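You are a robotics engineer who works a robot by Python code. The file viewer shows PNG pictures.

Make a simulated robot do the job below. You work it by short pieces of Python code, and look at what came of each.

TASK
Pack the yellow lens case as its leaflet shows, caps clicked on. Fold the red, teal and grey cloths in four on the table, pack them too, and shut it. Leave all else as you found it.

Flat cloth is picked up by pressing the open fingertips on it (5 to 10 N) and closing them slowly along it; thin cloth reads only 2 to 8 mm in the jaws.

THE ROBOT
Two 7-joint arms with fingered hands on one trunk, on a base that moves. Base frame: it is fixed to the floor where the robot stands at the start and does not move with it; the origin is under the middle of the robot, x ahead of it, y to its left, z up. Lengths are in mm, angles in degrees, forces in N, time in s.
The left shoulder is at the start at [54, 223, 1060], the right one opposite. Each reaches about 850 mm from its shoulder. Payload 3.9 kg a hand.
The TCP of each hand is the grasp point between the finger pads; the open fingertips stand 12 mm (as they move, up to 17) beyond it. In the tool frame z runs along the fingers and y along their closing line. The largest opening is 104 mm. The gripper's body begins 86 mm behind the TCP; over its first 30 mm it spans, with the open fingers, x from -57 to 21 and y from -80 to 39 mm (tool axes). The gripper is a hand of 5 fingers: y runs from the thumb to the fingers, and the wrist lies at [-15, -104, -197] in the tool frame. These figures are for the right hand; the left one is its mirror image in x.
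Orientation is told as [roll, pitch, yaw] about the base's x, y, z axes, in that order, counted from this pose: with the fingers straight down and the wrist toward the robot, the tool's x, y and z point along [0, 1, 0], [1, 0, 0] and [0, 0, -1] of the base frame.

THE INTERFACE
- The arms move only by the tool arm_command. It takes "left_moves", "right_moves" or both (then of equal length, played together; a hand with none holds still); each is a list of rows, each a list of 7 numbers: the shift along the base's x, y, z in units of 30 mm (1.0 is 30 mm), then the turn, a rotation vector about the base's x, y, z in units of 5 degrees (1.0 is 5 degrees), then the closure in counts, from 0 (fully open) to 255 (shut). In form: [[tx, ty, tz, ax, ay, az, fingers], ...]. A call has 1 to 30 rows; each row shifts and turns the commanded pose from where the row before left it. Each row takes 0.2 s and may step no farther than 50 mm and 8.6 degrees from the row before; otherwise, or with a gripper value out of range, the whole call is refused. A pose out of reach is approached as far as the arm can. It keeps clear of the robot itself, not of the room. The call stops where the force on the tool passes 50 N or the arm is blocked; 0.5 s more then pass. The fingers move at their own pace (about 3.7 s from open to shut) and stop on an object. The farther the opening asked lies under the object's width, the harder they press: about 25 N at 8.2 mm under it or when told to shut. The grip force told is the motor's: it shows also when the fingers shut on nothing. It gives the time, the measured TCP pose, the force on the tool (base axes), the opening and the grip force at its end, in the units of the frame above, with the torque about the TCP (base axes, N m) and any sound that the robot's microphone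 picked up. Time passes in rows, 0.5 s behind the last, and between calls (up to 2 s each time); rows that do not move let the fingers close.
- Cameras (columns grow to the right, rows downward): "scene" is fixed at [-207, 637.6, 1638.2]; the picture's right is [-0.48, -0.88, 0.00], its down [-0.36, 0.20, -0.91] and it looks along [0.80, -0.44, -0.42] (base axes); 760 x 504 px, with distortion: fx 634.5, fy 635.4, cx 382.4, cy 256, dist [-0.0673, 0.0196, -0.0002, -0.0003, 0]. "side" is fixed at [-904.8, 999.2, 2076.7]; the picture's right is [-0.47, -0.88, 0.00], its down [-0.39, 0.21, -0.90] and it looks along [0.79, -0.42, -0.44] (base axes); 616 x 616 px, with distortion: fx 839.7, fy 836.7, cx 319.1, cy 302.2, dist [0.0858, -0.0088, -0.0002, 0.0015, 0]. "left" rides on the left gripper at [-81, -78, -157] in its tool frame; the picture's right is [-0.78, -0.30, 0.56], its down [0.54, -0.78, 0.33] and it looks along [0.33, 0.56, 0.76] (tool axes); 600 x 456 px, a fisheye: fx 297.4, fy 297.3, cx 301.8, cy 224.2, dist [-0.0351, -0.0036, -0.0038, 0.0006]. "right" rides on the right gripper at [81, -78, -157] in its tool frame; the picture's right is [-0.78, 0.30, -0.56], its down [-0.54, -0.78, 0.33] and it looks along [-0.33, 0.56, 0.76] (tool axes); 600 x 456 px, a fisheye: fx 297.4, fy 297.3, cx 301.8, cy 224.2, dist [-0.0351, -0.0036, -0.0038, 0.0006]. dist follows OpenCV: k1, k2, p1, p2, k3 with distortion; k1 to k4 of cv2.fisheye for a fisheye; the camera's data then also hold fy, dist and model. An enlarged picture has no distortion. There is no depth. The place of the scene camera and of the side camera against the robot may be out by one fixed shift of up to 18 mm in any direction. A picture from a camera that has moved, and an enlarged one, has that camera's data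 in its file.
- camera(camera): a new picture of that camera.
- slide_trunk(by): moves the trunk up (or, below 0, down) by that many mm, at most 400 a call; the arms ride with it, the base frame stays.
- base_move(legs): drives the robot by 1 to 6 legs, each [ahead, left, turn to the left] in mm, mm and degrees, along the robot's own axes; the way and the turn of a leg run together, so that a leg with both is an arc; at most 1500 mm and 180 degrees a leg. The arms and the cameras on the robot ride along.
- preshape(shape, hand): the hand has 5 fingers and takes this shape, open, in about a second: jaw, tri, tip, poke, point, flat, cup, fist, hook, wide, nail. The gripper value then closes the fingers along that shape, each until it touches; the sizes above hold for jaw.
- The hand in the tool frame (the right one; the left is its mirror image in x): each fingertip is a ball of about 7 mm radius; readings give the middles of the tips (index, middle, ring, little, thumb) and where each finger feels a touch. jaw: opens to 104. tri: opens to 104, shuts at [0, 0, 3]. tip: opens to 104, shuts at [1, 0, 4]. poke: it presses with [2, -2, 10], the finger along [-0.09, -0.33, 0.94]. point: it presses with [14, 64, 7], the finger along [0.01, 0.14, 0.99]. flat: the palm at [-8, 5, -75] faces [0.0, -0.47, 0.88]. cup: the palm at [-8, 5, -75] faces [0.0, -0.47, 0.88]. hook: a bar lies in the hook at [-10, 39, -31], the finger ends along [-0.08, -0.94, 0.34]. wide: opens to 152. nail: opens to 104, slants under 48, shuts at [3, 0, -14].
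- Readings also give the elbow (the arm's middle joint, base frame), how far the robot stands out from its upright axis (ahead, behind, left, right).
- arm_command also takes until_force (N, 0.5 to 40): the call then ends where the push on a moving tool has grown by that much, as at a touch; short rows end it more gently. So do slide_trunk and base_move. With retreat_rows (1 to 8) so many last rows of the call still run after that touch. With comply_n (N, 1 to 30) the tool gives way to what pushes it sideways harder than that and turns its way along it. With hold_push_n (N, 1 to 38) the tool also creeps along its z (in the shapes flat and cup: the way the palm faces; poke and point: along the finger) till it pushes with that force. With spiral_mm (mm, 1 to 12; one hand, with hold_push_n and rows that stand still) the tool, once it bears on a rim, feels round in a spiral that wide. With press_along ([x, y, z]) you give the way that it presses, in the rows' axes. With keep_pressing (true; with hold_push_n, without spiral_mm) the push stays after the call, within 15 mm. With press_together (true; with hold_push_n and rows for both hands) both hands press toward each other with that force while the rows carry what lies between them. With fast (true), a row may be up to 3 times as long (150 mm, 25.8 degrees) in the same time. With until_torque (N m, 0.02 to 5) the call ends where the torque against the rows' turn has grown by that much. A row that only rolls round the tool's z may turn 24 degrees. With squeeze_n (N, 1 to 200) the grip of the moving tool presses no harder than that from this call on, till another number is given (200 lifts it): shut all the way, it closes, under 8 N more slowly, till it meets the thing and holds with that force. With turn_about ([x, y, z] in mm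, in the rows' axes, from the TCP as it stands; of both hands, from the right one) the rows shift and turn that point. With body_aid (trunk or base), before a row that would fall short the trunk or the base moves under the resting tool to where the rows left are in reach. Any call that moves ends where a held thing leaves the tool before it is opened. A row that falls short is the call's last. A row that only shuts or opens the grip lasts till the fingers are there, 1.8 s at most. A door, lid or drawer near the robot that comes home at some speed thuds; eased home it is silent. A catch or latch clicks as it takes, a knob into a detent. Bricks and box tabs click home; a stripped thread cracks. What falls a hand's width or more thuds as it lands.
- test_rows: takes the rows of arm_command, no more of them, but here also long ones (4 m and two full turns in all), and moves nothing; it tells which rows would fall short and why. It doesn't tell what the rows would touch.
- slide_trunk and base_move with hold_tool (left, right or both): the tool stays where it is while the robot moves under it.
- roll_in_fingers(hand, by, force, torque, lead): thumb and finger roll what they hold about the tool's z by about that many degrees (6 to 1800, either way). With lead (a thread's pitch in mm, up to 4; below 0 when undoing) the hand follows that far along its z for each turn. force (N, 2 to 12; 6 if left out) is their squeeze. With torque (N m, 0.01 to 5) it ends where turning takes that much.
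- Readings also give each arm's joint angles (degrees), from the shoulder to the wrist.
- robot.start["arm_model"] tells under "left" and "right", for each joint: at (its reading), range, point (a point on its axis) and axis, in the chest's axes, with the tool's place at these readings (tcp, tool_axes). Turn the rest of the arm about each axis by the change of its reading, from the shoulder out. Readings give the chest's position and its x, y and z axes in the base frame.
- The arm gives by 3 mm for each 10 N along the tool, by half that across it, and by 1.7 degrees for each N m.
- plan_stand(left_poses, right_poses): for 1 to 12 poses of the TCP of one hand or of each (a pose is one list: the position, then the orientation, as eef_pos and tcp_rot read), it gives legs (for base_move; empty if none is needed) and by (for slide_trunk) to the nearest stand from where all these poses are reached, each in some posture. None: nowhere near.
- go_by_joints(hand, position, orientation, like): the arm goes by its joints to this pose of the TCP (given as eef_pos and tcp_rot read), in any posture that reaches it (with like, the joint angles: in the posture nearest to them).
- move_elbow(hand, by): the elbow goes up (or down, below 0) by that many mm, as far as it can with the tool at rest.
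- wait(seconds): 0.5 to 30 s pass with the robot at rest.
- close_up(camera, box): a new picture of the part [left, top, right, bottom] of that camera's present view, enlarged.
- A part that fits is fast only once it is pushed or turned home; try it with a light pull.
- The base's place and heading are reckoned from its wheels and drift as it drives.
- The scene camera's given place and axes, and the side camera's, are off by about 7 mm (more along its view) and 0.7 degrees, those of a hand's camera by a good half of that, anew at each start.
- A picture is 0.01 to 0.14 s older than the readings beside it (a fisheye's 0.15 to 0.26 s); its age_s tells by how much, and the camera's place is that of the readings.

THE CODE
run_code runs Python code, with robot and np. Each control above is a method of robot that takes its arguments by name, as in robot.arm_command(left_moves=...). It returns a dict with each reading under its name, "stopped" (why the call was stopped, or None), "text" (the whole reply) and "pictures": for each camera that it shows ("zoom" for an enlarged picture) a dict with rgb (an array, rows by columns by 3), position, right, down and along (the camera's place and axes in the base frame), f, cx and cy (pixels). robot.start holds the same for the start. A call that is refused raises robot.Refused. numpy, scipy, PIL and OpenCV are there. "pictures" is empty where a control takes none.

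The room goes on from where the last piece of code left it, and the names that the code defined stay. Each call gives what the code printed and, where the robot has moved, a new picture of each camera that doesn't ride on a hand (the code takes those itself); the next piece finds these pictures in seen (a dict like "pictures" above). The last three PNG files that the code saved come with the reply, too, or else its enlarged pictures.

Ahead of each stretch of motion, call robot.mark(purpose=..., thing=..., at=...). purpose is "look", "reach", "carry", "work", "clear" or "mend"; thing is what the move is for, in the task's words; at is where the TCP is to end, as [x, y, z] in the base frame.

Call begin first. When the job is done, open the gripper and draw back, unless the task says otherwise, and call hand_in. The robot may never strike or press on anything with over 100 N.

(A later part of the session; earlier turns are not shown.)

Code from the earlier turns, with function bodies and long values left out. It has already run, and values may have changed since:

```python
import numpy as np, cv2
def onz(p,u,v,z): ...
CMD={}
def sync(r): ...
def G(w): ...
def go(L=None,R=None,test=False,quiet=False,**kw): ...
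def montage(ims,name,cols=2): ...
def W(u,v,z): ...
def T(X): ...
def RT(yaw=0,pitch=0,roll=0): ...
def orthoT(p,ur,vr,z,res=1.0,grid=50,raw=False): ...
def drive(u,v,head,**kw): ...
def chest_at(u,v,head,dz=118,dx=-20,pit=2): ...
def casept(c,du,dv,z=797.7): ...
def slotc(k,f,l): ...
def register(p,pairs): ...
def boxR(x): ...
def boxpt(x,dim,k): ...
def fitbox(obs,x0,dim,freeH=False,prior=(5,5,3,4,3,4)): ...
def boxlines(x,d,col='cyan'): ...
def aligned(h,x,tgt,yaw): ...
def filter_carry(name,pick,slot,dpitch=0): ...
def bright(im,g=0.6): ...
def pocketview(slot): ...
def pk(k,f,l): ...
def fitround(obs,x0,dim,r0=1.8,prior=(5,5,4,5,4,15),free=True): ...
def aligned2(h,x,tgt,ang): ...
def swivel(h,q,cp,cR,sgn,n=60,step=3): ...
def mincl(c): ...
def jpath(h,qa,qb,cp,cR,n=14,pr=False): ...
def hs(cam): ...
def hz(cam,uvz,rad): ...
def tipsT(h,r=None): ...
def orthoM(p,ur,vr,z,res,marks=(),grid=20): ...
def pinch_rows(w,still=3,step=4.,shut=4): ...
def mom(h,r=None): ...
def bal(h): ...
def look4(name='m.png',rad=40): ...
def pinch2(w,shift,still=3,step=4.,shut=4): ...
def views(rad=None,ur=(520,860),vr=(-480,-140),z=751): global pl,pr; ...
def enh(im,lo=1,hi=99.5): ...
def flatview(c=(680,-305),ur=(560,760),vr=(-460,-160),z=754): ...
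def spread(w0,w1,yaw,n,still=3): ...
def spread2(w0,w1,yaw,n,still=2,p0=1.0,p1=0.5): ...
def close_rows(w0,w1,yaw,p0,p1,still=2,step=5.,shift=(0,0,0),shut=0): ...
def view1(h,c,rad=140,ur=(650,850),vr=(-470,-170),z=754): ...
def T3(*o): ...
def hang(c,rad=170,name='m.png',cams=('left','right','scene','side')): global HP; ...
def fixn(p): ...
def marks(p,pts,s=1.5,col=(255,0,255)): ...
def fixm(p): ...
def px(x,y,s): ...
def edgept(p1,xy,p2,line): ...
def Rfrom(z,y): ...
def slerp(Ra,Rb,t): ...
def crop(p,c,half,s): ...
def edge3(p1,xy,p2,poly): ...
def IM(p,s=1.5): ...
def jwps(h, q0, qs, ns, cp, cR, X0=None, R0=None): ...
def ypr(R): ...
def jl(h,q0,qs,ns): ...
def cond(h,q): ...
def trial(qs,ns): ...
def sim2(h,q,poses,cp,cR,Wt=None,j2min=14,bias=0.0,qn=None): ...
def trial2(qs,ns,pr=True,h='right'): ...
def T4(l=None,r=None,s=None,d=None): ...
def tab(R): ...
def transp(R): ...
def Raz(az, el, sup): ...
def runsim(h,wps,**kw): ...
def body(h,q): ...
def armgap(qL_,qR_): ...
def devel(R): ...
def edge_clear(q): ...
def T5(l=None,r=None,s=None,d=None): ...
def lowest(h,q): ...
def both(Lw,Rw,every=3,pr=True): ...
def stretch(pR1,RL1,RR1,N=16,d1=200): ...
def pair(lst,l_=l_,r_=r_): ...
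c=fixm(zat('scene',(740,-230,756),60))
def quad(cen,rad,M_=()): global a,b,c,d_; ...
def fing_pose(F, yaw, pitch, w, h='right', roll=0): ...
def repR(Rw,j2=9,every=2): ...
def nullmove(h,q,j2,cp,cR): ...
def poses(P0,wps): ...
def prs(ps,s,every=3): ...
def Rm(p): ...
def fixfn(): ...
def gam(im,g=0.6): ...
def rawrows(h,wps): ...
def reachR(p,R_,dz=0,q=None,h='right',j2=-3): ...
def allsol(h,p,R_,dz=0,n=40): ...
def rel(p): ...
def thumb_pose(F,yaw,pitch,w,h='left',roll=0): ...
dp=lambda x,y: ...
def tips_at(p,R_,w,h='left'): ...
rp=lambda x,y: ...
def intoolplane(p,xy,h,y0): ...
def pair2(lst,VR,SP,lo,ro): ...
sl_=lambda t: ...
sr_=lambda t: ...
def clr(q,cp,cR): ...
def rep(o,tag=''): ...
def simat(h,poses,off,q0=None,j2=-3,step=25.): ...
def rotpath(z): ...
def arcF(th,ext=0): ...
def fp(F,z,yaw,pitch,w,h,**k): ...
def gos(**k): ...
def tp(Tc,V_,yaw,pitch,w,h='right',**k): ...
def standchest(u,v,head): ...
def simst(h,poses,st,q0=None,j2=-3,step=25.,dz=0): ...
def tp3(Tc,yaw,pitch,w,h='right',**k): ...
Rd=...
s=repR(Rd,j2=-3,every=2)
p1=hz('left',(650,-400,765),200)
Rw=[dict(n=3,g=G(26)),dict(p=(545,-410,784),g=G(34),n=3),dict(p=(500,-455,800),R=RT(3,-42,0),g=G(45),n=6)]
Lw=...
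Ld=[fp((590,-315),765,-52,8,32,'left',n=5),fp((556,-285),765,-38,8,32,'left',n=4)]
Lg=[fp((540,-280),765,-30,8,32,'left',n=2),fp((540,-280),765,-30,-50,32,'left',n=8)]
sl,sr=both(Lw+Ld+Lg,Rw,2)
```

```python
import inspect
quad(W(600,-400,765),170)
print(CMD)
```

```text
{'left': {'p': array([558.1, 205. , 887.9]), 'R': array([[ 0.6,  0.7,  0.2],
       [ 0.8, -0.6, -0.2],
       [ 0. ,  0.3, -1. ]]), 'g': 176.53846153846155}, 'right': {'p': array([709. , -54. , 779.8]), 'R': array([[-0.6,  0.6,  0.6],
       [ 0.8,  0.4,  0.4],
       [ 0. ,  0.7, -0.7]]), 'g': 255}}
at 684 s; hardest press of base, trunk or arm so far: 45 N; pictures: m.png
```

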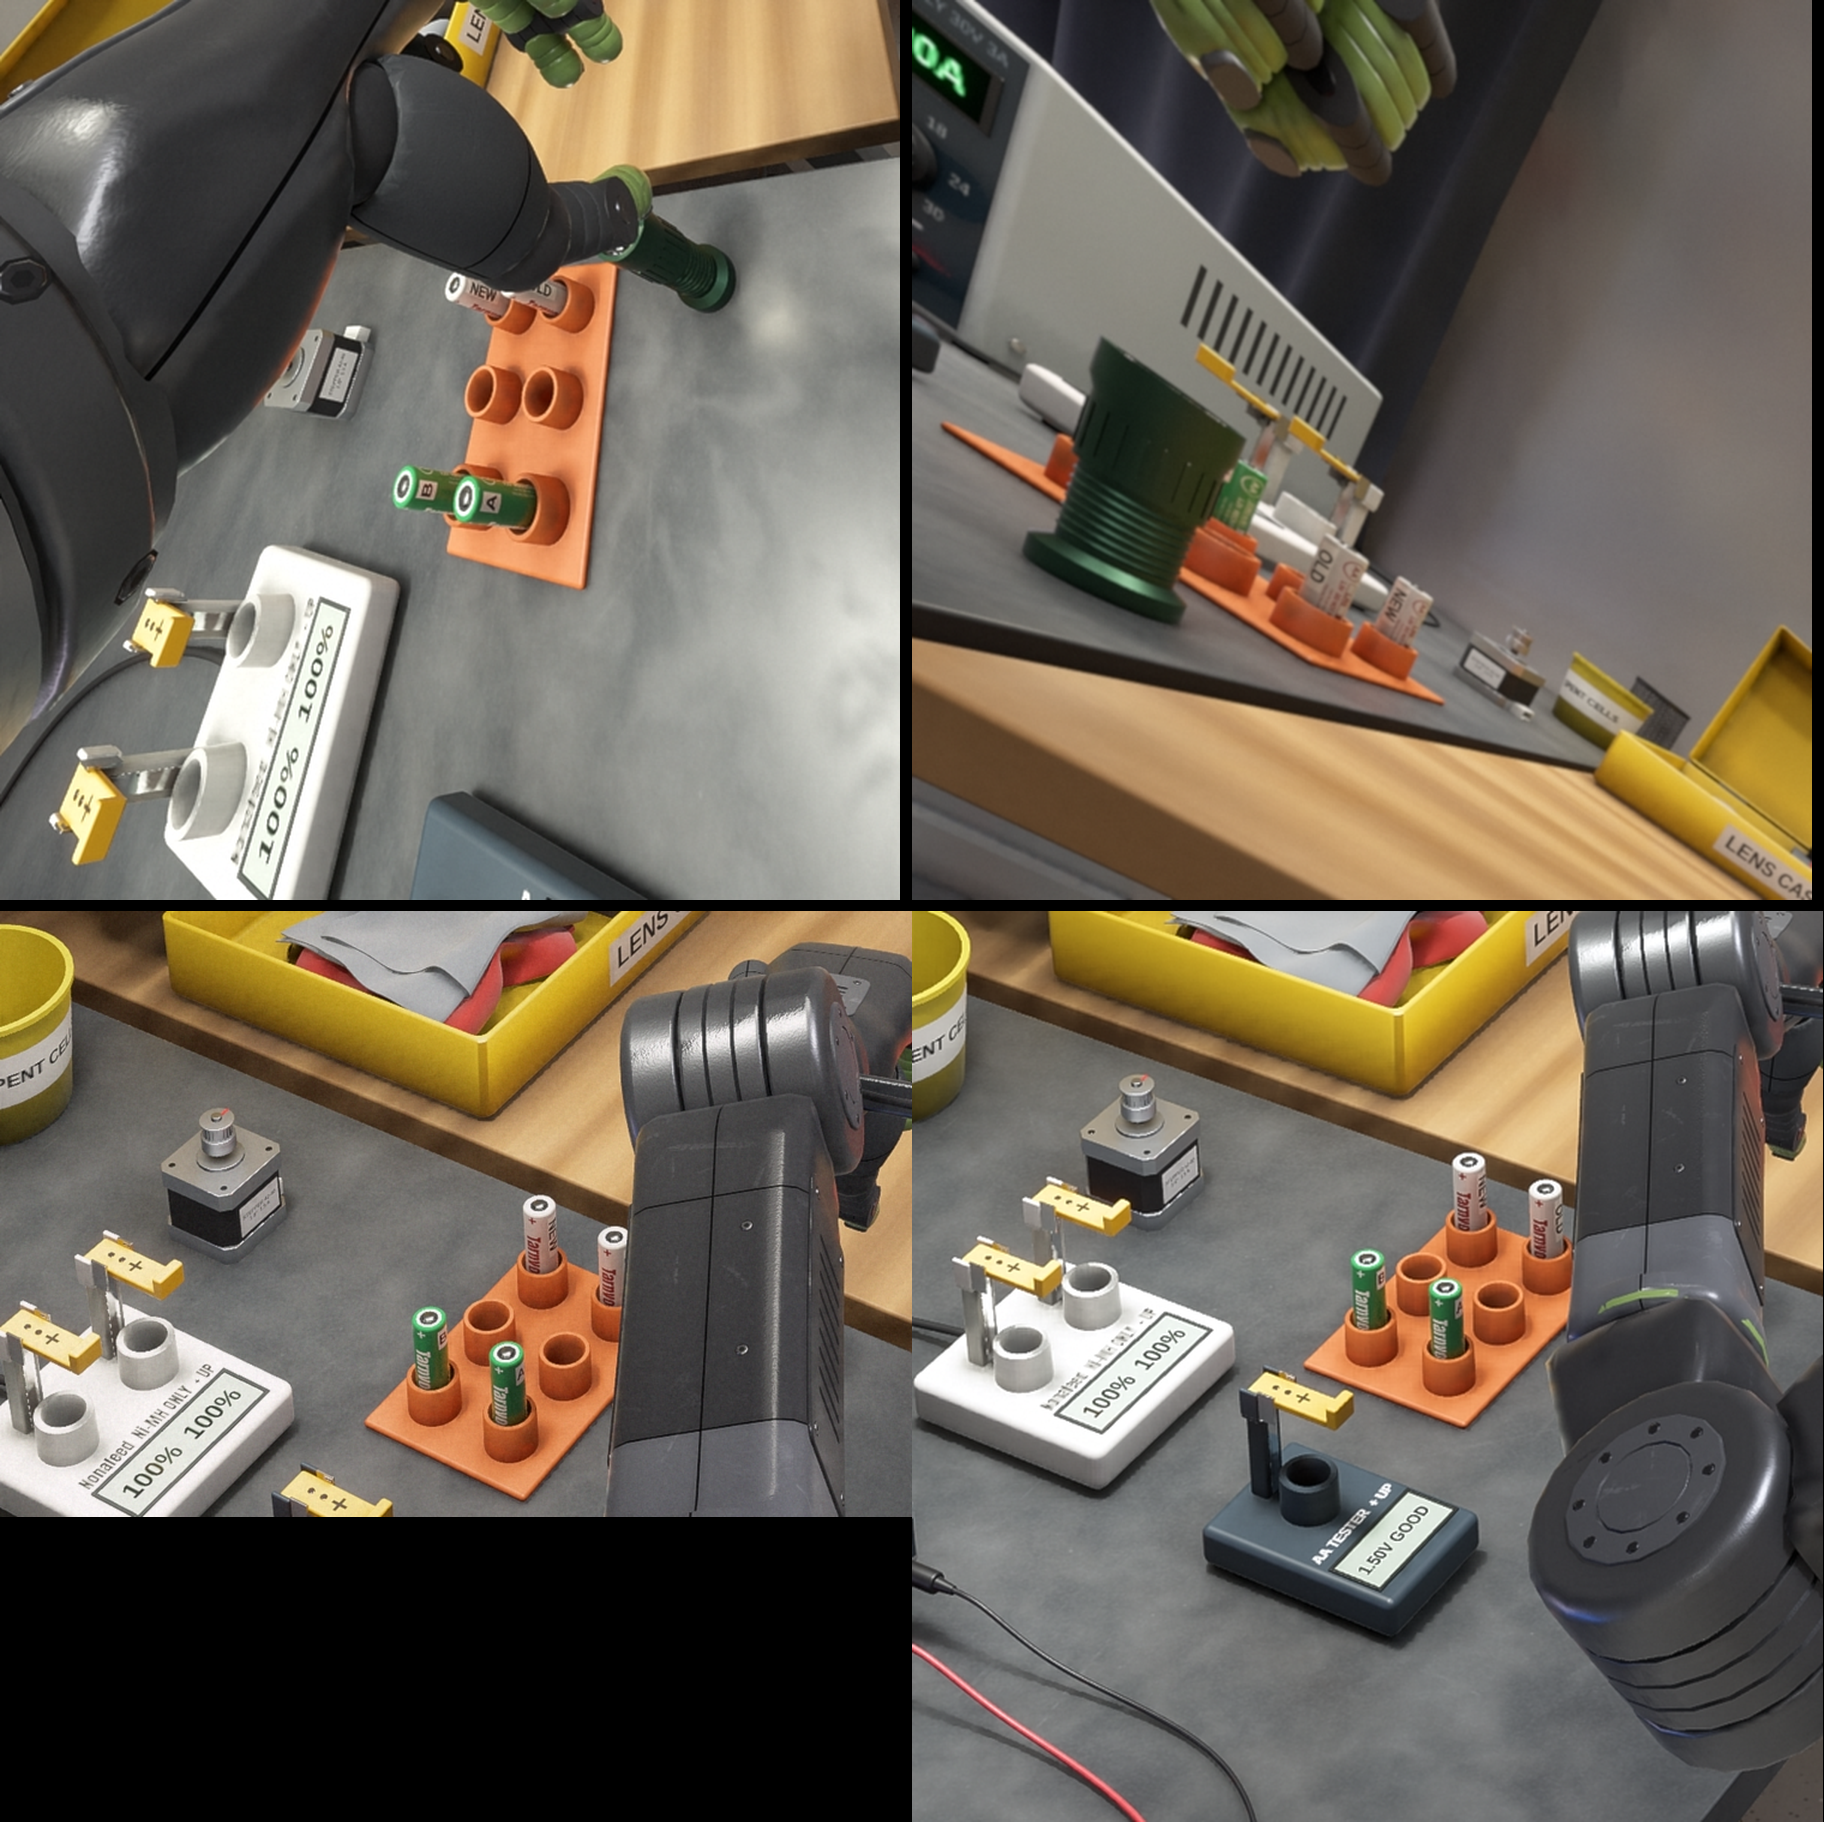

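```python
quad((630,-430,765),170)
```

```text
at 684 s; hardest press of base, trunk or arm so far: 45 N; pictures: m.png
```

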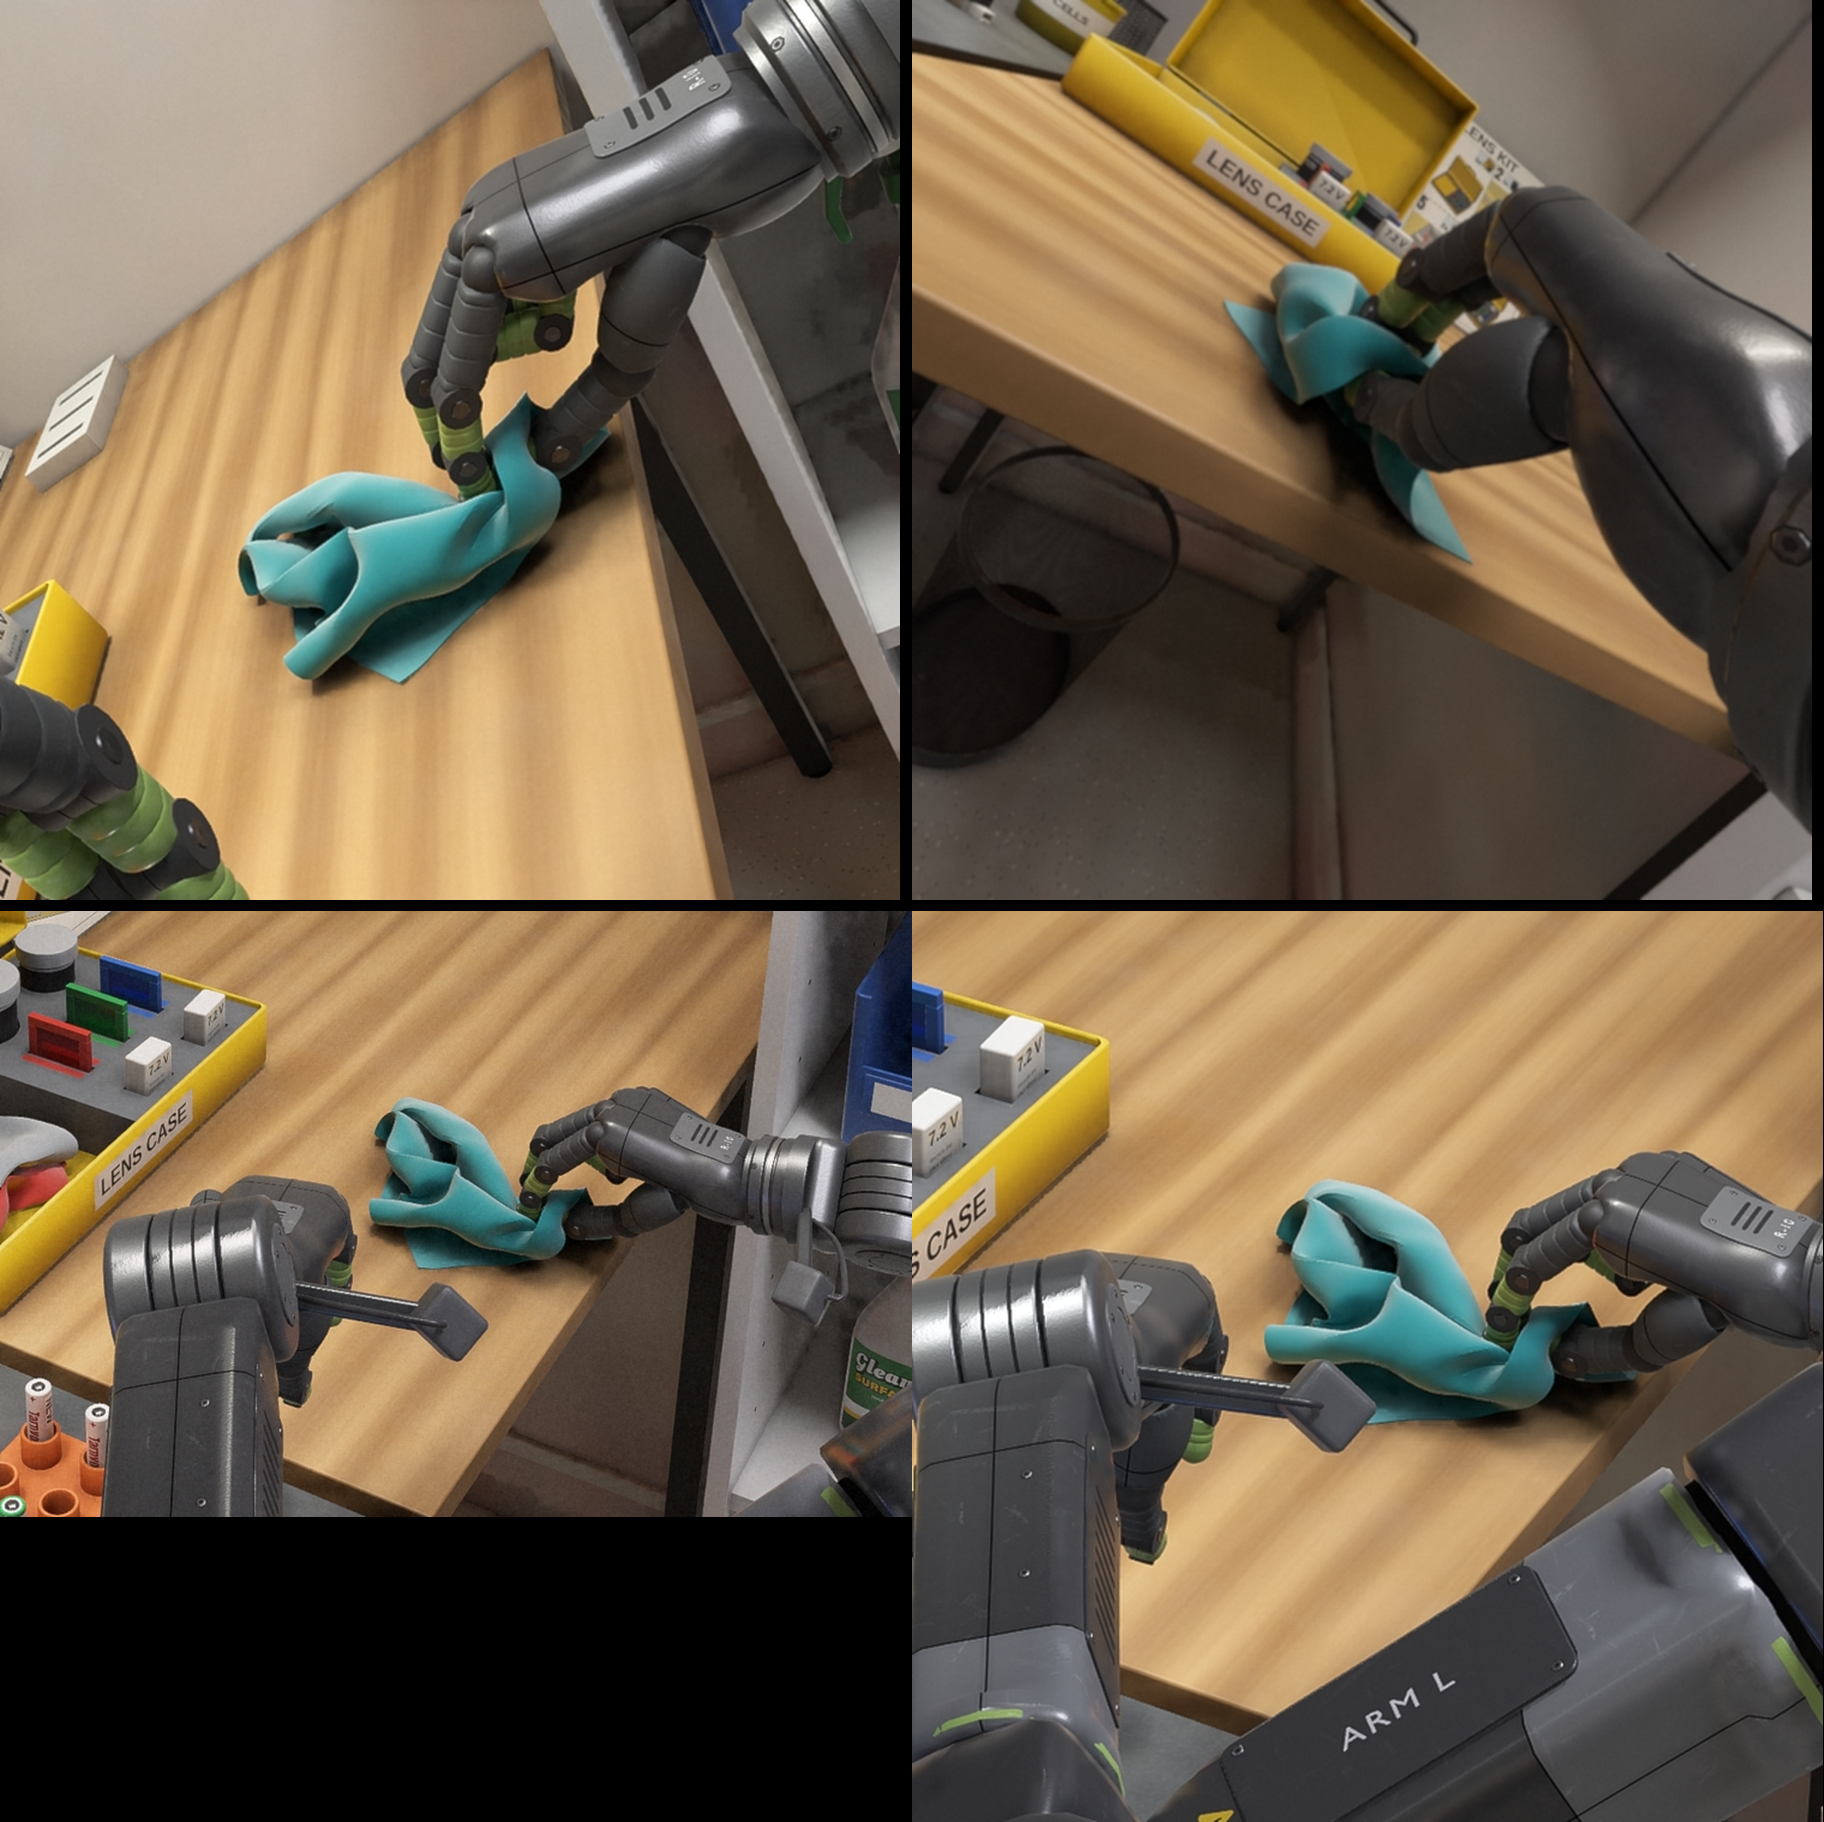

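```python
print(go(L=Lw,R=Rw,test=True))
robot.mark(purpose='reach',thing='teal cloth',at=[float(x) for x in W(617.7,-354,772)])
r=gos(L=Lw,R=Rw)
quad((620,-400,765),130)
```

```text
12 rows: every row is in reach
left fingertips at the last pose, as now bent (base frame): [[731.0, -4.0, 765.0], [739.0, 11.0, 765.0], [728.0, 36.0, 828.0], [733.0, 46.0, 835.0], [694.0, 26.0, 773.0]]
right fingertips at the last pose, as now bent (base frame): [[671.0, -122.0, 804.0], [681.0, -137.0, 804.0], [645.0, -181.0, 847.0], [648.0, -194.0, 849.0], [666.0, -134.0, 797.0]]
{'stopped': None, 'text': 'every row is in reach\nleft fingertips at the last pose, as now bent (base frame): [[731.0, -4.0, 765.0], [739.0, 11.0, 765.0], [728.0, 36.0, 828.0], [733.0, 46.0, 835.0], [694.0, 26.0, 773.0]]\nright fingertips at the last pose, as now bent (base frame): [[671.0, -122.0, 804.0], [681.0, -137.0, 804.0], [645.0, -181.0, 847.0], [648.0, -194.0, 849.0], [666.0, -134.0, 797.0]]', 'every row is in reach': '', 'left fingertips at the last pose, as now bent (base frame)': [[731.0, -4.0, 765.0], [739.0, 11.0, 765.0], [728.0, 36.0, 828.0], [733.0, 46.0, 835.0], [694.0, 26.0, 773.0]], 'right fingertips at the last pose, as now bent (base frame)': [[671.0, -122.0, 804.0], [681.0, -137.0, 804.0], [645.0, -181.0, 847.0], [648.0, -194.0, 849.0], [666.0, -134.0, 797.0]], 'pictures': {}}
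t 687.5 stopped: 
L UVz [ 617.8 -354.   772.4] ypr [-60.1   8.1   0.1] F [1.5 0.1 0.1] w 32.9 gf 0.1 elb [ 447.  -16. 1022.] q [ 62.  -4. -71.  49.  52. -56.   5.]
R UVz [ 499.3 -455.5  800.3] ypr [  2.8 -42.2   0.3] F [-0.3  0.3  1. ] w 43.4 gf 0.0 elb [  -8. -517.  917.] q [ -8.  38. -16. 108. -10.  -9.  43.]
  > hardest press of base, trunk or arm so far: 45 N
  > stops so far: 1
at 687 s; hardest press of base, trunk or arm so far: 45 N; pictures: scene, side, m.png
```

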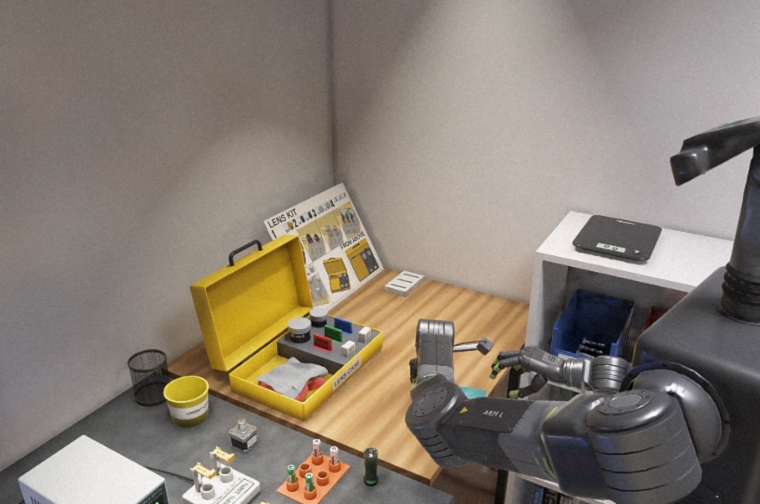

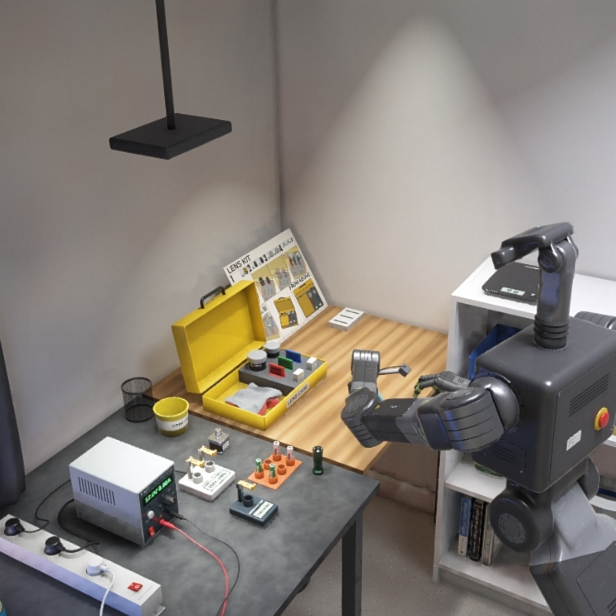

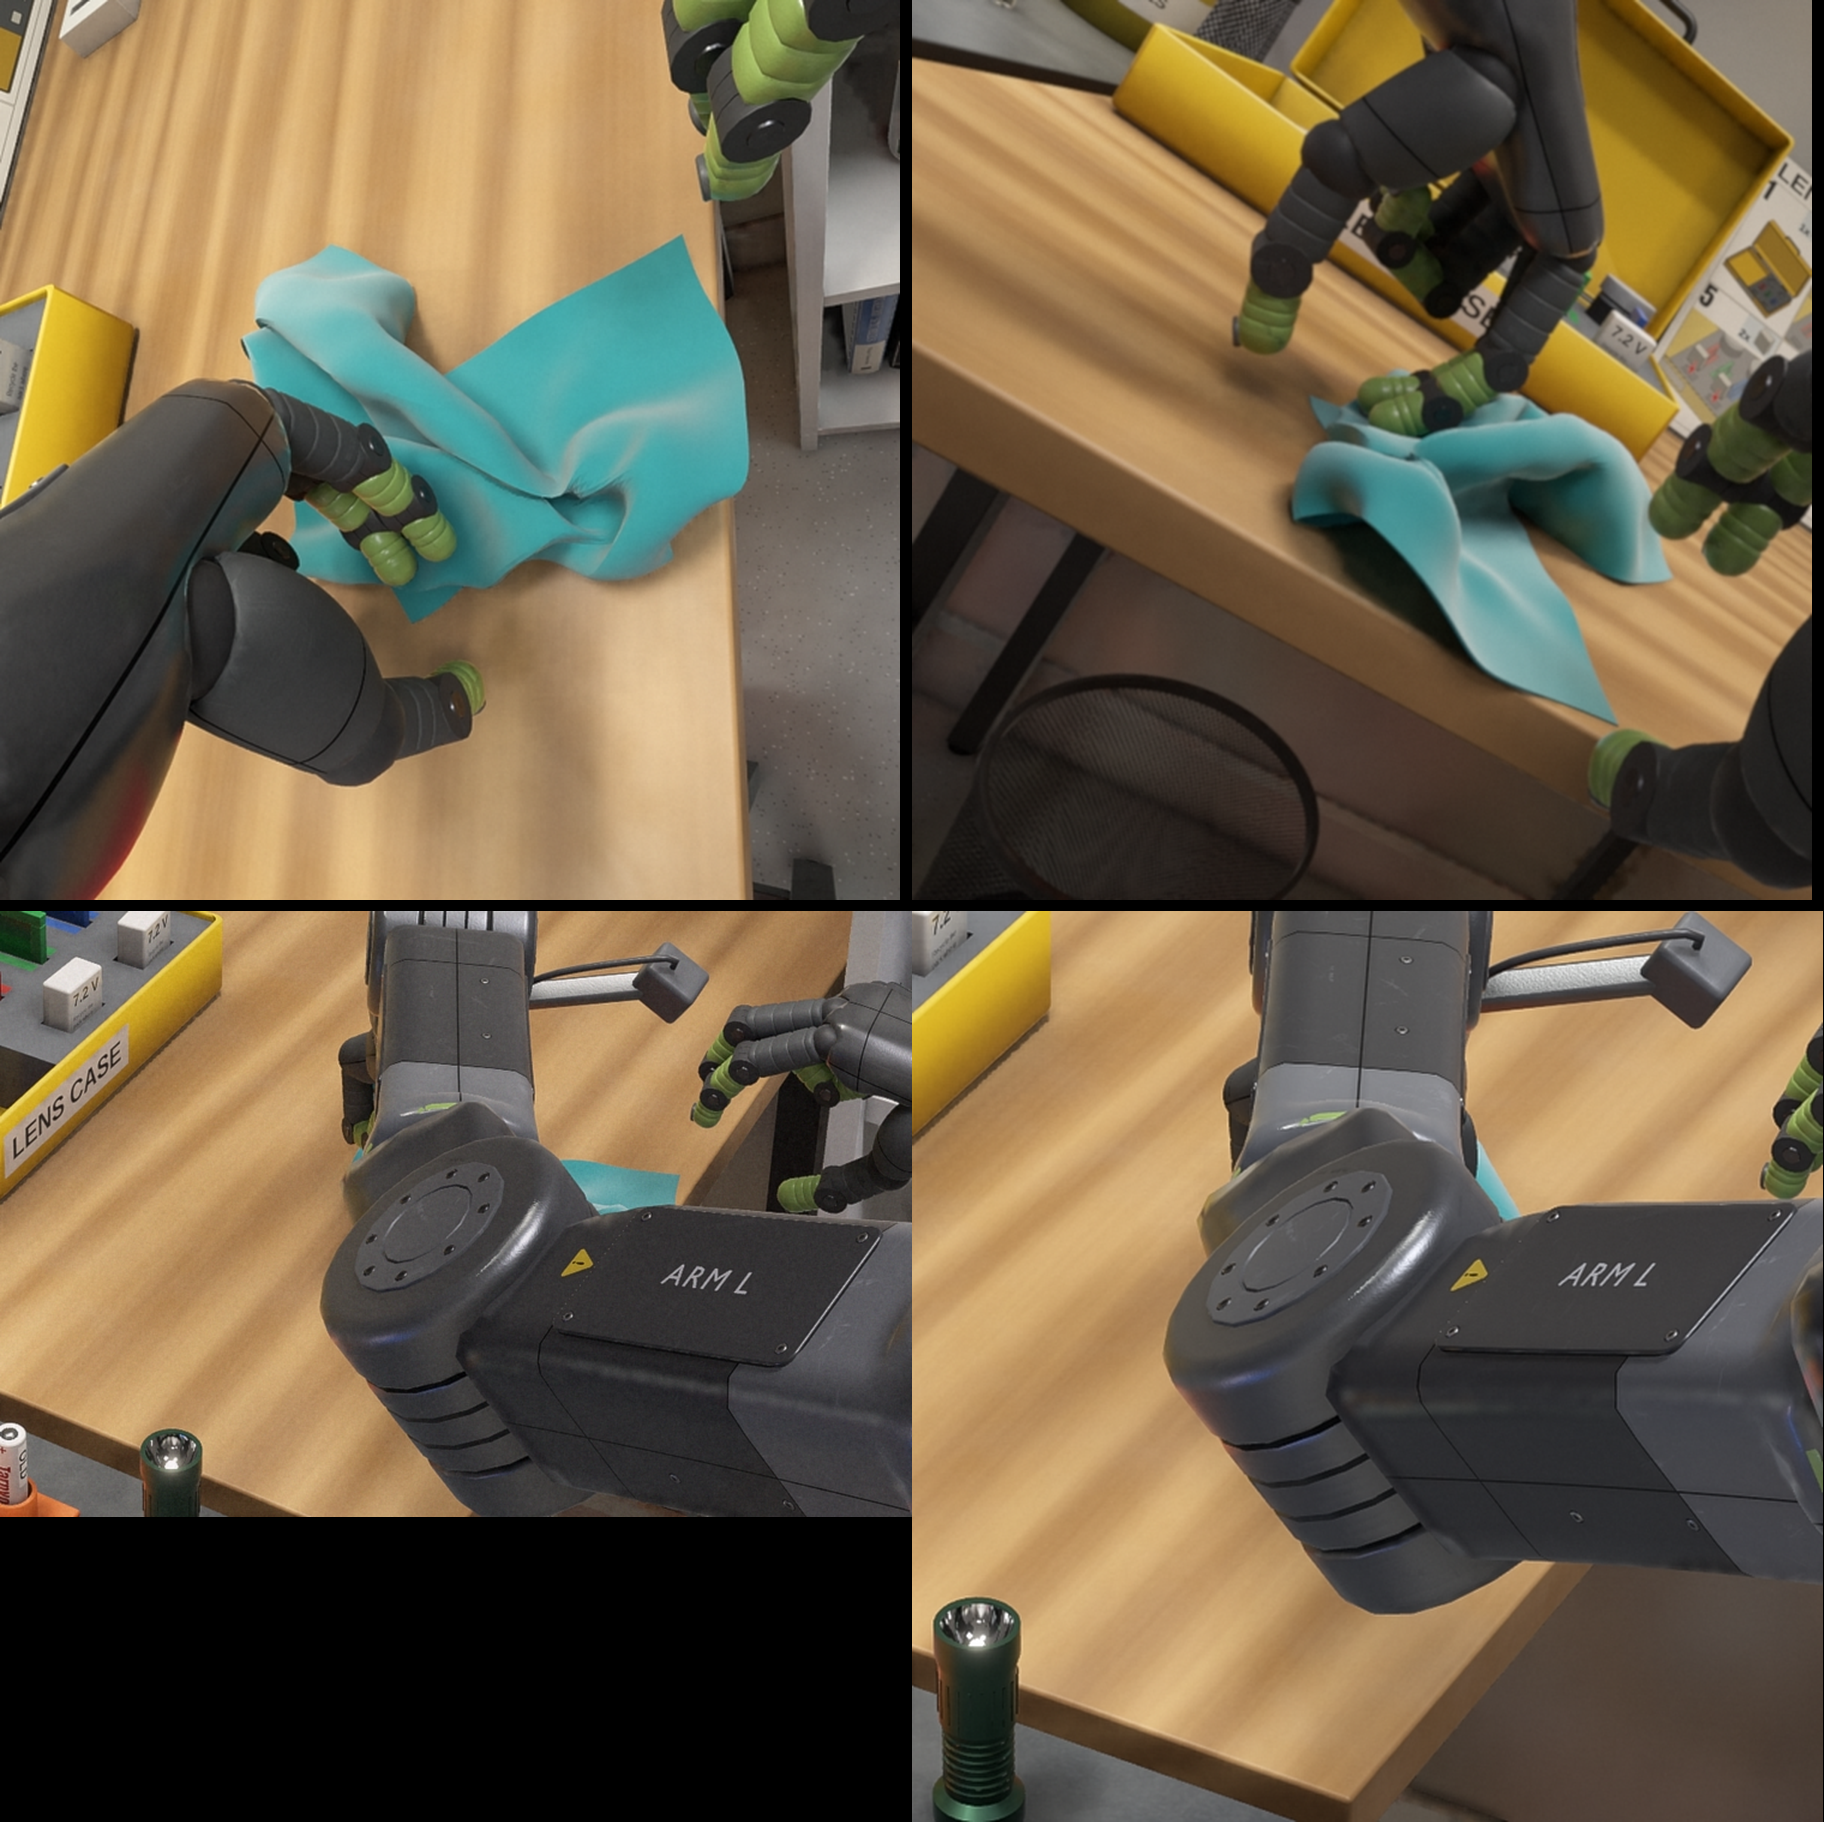

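```python
a=hz('left',(620.,-400.,755.),95); b=hz('right',(620.,-385.,760.),70)
montage([a['rgb'],b['rgb']],'m.png') if False else None
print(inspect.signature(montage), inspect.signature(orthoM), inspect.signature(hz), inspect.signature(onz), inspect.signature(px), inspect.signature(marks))
montage([marks(a,()),marks(b,())],'m.png')
print(tipsT(r,'left') if 'r' in globals() else None)
```

```text
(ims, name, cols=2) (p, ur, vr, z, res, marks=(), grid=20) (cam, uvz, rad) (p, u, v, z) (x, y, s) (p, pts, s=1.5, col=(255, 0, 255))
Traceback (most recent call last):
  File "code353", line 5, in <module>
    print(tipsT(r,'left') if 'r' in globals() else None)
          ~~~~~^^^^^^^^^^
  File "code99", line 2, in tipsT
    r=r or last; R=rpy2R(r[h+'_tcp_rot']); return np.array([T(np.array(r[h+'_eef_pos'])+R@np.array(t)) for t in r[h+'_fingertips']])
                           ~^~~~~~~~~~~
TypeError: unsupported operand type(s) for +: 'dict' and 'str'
at 687 s; hardest press of base, trunk or arm so far: 45 N; pictures: m.png
```

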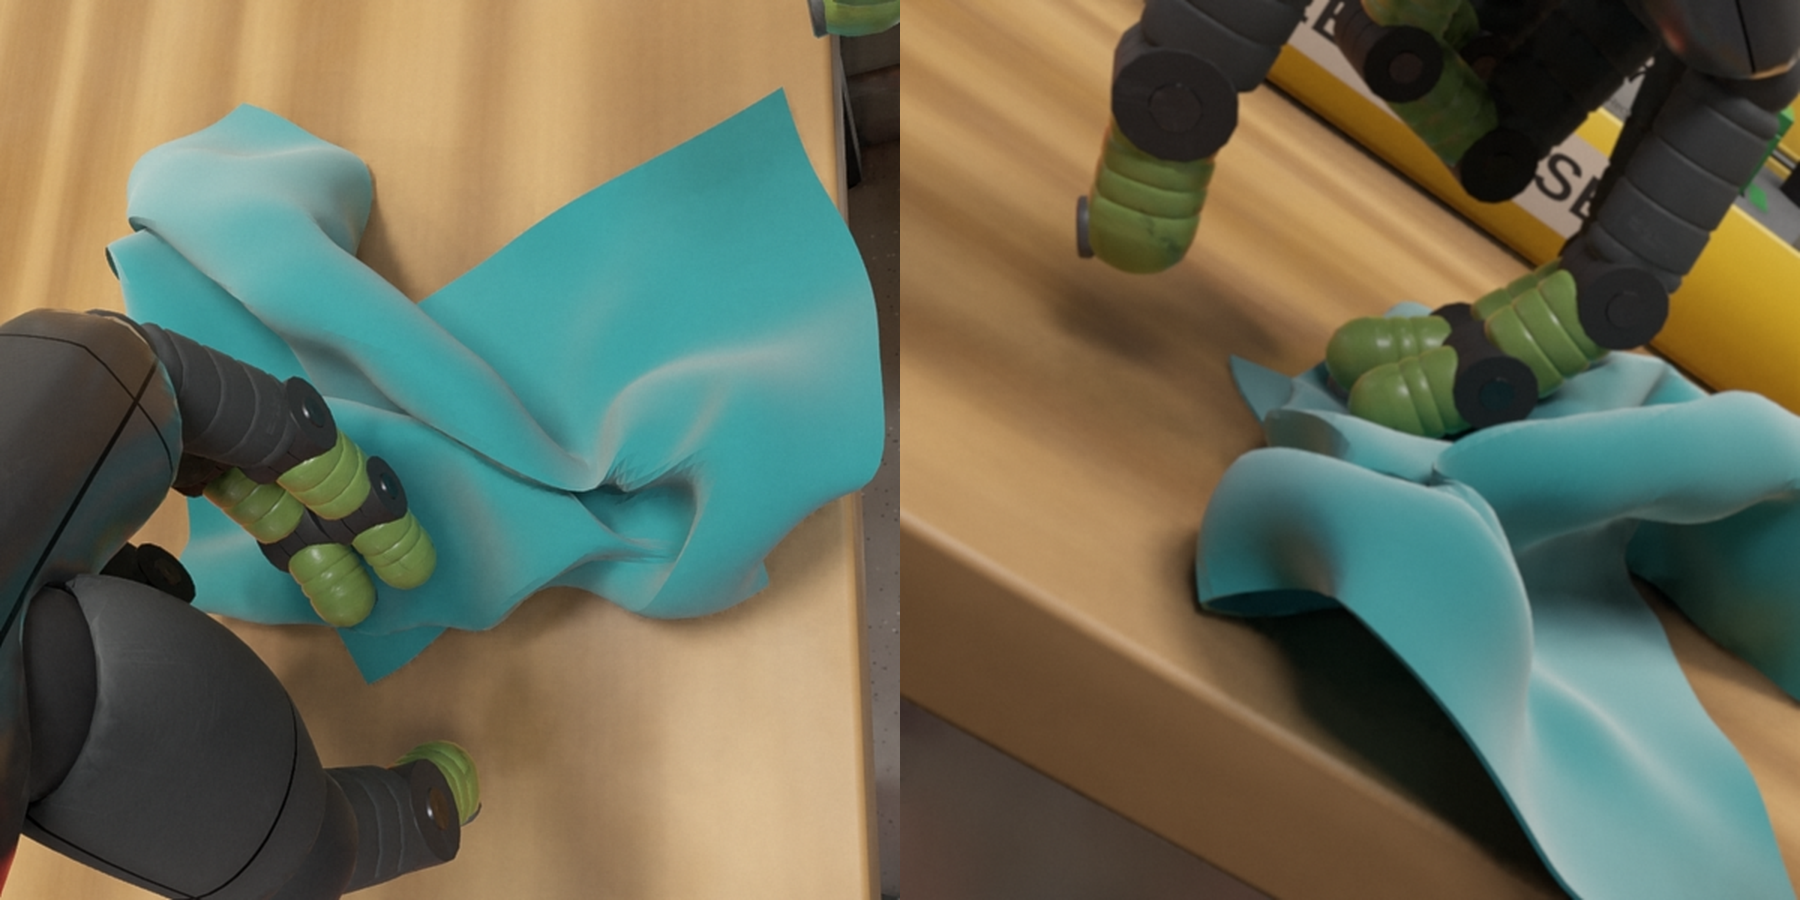

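```python
print(tipsT('left',r))
print('B',T3((a,*px(370,684,1.5)),(b,*px(1232-900,356,1.5))))
for nm,(x,y),z in [('B',(370,684),751),('Bl',(338,630),752),('Br',(445,630),752),('A',(783,88),751),('edge1',(850,230),751),('edge2',(880,470),765),('e3',(765,590),752),('fold',(520,600),757),('foldL',(230,620),757),('re',(420,302),751),('C',(245,104),751)]:
    print(nm,np.round(T(onz(a,*px(x,y,1.5),z)),0))
im=orthoM(a,(500,780),(-560,-300),752,3)
print(type(im))
```

```text
[[ 621.7 -378.3  764.9]
 [ 636.3 -369.1  766. ]
 [ 640.4 -343.3  827.7]
 [ 649.4 -336.6  835.1]
 [ 604.8 -333.5  772.6]]
B (array([ 637. , -351.5,  754.2]), [1.0, 1.0])
B [ 639. -351.  751.]
Bl [ 648. -363.  752.]
Br [ 619. -363.  752.]
A [ 547. -479.  751.]
edge1 [ 535. -444.  751.]
edge2 [ 531. -391.  765.]
e3 [ 552. -372.  752.]
fold [ 599. -370.  757.]
foldL [ 678. -364.  757.]
re [ 632. -445.  751.]
C [ 699. -521.  751.]
<class 'PIL.Image.Image'>
at 687 s; hardest press of base, trunk or arm so far: 45 N; pictures: none, as the robot has not moved
```

```python
import linecache
ks=sorted([k for k in linecache.cache if k.startswith('code')],key=lambda s:int(s[4:]) if s[4:].isdigit() else -1)
print(len(ks),ks[:3],ks[-3:])
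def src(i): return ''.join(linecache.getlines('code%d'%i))
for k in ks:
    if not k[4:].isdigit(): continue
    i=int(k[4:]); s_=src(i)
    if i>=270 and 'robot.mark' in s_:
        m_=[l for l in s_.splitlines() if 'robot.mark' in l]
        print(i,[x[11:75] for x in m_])
```

```text
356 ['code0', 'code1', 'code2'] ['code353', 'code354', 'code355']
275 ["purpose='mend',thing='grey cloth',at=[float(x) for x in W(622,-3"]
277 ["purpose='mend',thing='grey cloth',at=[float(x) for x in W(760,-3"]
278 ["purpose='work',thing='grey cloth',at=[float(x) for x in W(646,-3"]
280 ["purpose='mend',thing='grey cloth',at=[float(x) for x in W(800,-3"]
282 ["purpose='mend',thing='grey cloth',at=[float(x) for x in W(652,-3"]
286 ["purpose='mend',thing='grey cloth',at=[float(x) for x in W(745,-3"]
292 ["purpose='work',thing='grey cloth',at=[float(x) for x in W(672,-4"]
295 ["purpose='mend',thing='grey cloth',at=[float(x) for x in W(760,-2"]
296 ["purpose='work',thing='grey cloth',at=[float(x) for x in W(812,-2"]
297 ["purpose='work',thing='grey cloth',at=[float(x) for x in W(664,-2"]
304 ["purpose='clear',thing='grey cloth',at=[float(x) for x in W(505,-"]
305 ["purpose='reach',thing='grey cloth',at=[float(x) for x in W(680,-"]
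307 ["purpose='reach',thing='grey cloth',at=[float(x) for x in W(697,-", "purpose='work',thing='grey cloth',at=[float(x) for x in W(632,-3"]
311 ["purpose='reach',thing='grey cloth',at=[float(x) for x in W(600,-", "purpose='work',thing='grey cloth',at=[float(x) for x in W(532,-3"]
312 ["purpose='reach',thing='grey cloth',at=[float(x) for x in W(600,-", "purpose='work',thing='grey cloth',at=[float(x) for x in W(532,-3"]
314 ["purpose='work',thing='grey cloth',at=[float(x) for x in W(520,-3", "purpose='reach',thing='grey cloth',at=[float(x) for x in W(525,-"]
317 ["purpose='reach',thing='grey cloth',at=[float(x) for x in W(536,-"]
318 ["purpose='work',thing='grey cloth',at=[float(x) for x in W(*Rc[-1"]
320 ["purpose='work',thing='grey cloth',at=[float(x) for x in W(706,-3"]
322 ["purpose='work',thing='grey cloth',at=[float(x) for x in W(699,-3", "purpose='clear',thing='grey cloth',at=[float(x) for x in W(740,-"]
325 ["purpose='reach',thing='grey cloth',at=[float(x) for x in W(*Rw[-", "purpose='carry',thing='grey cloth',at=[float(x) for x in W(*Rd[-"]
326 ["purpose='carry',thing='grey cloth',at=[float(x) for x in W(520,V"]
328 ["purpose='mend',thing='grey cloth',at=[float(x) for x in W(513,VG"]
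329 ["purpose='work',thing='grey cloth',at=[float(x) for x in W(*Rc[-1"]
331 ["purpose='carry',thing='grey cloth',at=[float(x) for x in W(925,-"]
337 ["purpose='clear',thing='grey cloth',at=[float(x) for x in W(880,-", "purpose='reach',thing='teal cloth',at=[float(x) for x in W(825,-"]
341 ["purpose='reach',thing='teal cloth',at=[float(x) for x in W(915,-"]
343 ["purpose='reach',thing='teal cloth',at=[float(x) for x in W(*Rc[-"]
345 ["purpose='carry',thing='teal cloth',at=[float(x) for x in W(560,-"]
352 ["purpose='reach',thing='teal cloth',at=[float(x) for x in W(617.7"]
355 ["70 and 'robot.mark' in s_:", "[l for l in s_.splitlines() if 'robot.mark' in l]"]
at 687 s; hardest press of base, trunk or arm so far: 45 N; pictures: none, as the robot has not moved
```

```python
VG=-453; yg=-2
Lw=[fp((628,-362),790,-60,6,32,'left',n=3),fp((626,-330),800,-60,4,32,'left',n=4)]
Rw=[fp((566,VG),782,yg,-48,58,'right',n=5),fp((572,VG),764,yg,-48,58,'right',n=2)]
Rd=[dict(n=5),fp((542,VG-1),764,yg,-48,58,'right',n=6)]
Rc=[tp((516,720),VG-1,yg,-50,54,n=3),tp((523,731),VG-1,yg,-50,34,n=4),tp((524,742),VG-1,yg,-50,16,n=4),tp((523,750.5),VG-1,yg,-50,0,n=4)]
Rp=[dict(p=(520,-480,795),R=RT(-8,-45,0),n=4),dict(p=(500,-515,815),R=RT(-15,-40,0),n=4)]
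_=both(Lw,Rw+Rd+Rc+Rp,3)
t=go(L=Lw,R=Rw,test=True)
```

```text
2 L [ 615 -344  796] [ 62   1 -70  59  50 -58   9] R [ 523 -452  775] [ -6  26 -14  99 -16  -3  40] elbR [  10 -469  883] d 143 92 shelf 106 err 0.00 0.00
5 L [ 613 -320  803] [ 60   7 -70  67  50 -59  11] R [ 542 -450  749] [ -4  18 -11  91 -20   4  36] elbR [  30 -429  865] d 158 106 shelf 133 err 0.00 0.00
8 L [ 613 -312  806] [ 60   9 -70  70  49 -59  11] R [ 545 -450  740] [ -3  17 -10  88 -20   6  36] elbR [  35 -424  864] d 167 115 shelf 133 err 0.00 0.00
11 L [ 613 -312  806] [ 60   9 -70  70  49 -59  11] R [ 545 -450  740] [ -3  17 -10  88 -20   6  36] elbR [  35 -424  864] d 167 115 shelf 133 err 0.00 0.00
14 L [ 613 -312  806] [ 60   9 -70  70  49 -59  11] R [ 530 -450  740] [ -6  17  -9  90 -20   6  35] elbR [  20 -424  865] d 174 122 shelf 132 err 0.00 0.00
17 L [ 613 -312  806] [ 60   9 -70  70  49 -59  11] R [ 515 -451  740] [ -8  18  -8  92 -20   7  35] elbR [   6 -423  867] d 182 131 shelf 132 err 0.00 0.00
20 L [ 613 -312  806] [ 60   9 -70  70  49 -59  11] R [ 536 -455  748] [ -5  17  -8  90 -20   8  35] elbR [  25 -422  864] d 172 121 shelf 128 err 0.00 0.00
23 L [ 613 -312  806] [ 60   9 -70  70  49 -59  11] R [ 536 -455  750] [ -5  17  -9  90 -20   8  35] elbR [  24 -423  864] d 171 119 shelf 128 err 0.00 0.00
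26 L [ 613 -312  806] [ 60   9 -70  70  49 -59  11] R [ 534 -454  753] [ -5  18  -9  91 -20   7  36] elbR [  21 -424  865] d 171 119 shelf 128 err 0.00 0.00
29 L [ 613 -312  806] [ 60   9 -70  70  49 -59  11] R [ 530 -454  756] [ -6  18  -8  92 -20   7  36] elbR [  17 -425  866] d 172 120 shelf 128 err 0.00 0.00
32 L [ 613 -312  806] [ 60   9 -70  70  49 -59  11] R [ 525 -454  758] [ -7  18  -8  93 -20   7  36] elbR [  12 -426  867] d 174 122 shelf 128 err 0.00 0.00
35 L [ 613 -312  806] [ 60   9 -70  70  49 -59  11] R [ 521 -474  786] [ -8  22  -9 102 -18  -6  38] elbR [   5 -444  874] d 187 134 shelf 126 err 0.00 0.00
38 L [ 613 -312  806] [ 60   9 -70  70  49 -59  11] R [ 510 -498  805] [ -8  25  -8 108 -16 -17  39] elbR [  -2 -459  881] d 212 153 shelf 116 err 0.00 0.00
40 L [ 613 -312  806] [ 60   9 -70  70  49 -59  11] R [ 500 -515  815] [ -9  27  -6 112 -14 -24  39] elbR [  -6 -468  886] d 233 150 shelf 107 err 0.00 0.00
7 rows: every row is in reach
left fingertips at the last pose, as now bent (base frame): [[704.0, 29.0, 800.0], [712.0, 44.0, 800.0], [698.0, 71.0, 861.0], [702.0, 81.0, 868.0], [667.0, 59.0, 805.0]]
right fingertips at the last pose, as now bent (base frame): [[720.0, -86.0, 760.0], [728.0, -101.0, 760.0], [677.0, -150.0, 772.0], [678.0, -163.0, 776.0], [689.0, -114.0, 716.0]]
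at 687 s; hardest press of base, trunk or arm so far: 45 N; pictures: scene, side
```

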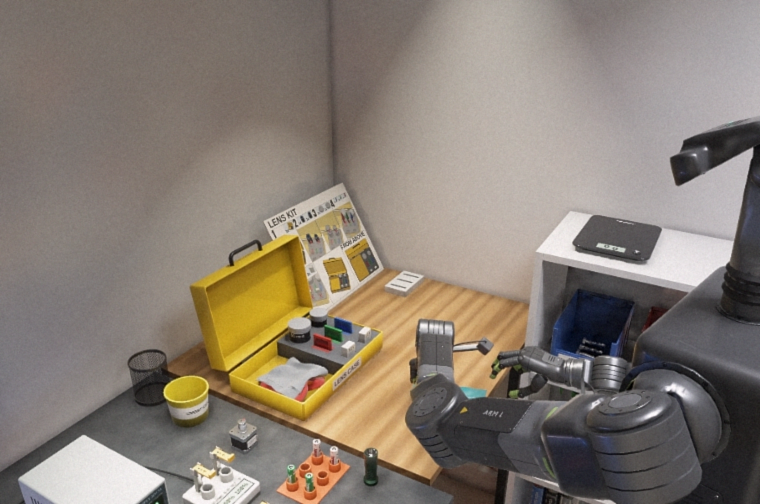

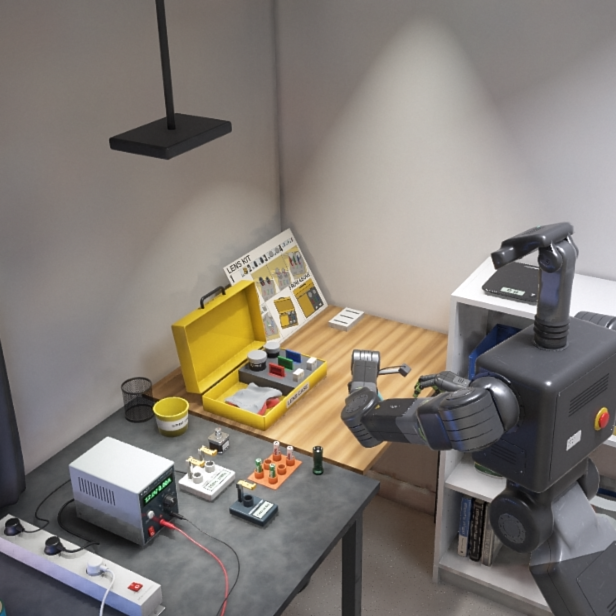

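```python
robot.mark(purpose='reach',thing='teal cloth',at=[float(x) for x in W(*Rw[-1]['p'])])
r=gos(L=Lw,R=Rw)
robot.mark(purpose='work',thing='teal cloth',at=[float(x) for x in W(*Rd[-1]['p'])])
r=gos(R=Rd,hold_push_n=4.5,press_along=[0,0,-1]); sync(r)
print(tipsT('right')[[0,1,4]])
quad((575,-420,755),110)
```

```text
t 689.2 stopped: 
L UVz [ 612.3 -310.5  806. ] ypr [-60.    4.1  -0.1] F [1.4 0.3 0. ] w 32.9 gf 0.2 elb [ 467.   57. 1024.] q [ 62.  10. -74.  70.  52. -57.  14.]
R UVz [ 545.1 -448.8  740.7] ypr [ -2.1 -48.   -0.1] F [0.3 0.6 0.8] w 56.0 gf 0.0 elb [  35. -422.  866.] q [ -3.  17. -10.  89. -20.   6.  35.]
  > hardest press of base, trunk or arm so far: 45 N
  > stops so far: 1
t 692.0 stopped: 
R UVz [ 514.2 -450.3  732. ] ypr [ -2.1 -48.1  -0.2] F [0.5 0.8 3.3] w 59.1 gf 0.1 elb [   8. -415.  868.] q [ -8.  17.  -8.  91. -20.   8.  34.]
  > hardest press of base, trunk or arm so far: 45 N
  > stops so far: 1
[[ 542.5 -443.7  757.2]
 [ 541.7 -459.8  756.8]
 [ 492.4 -449.8  702.1]]
at 692 s; hardest press of base, trunk or arm so far: 45 N; pictures: scene, side, m.png
```

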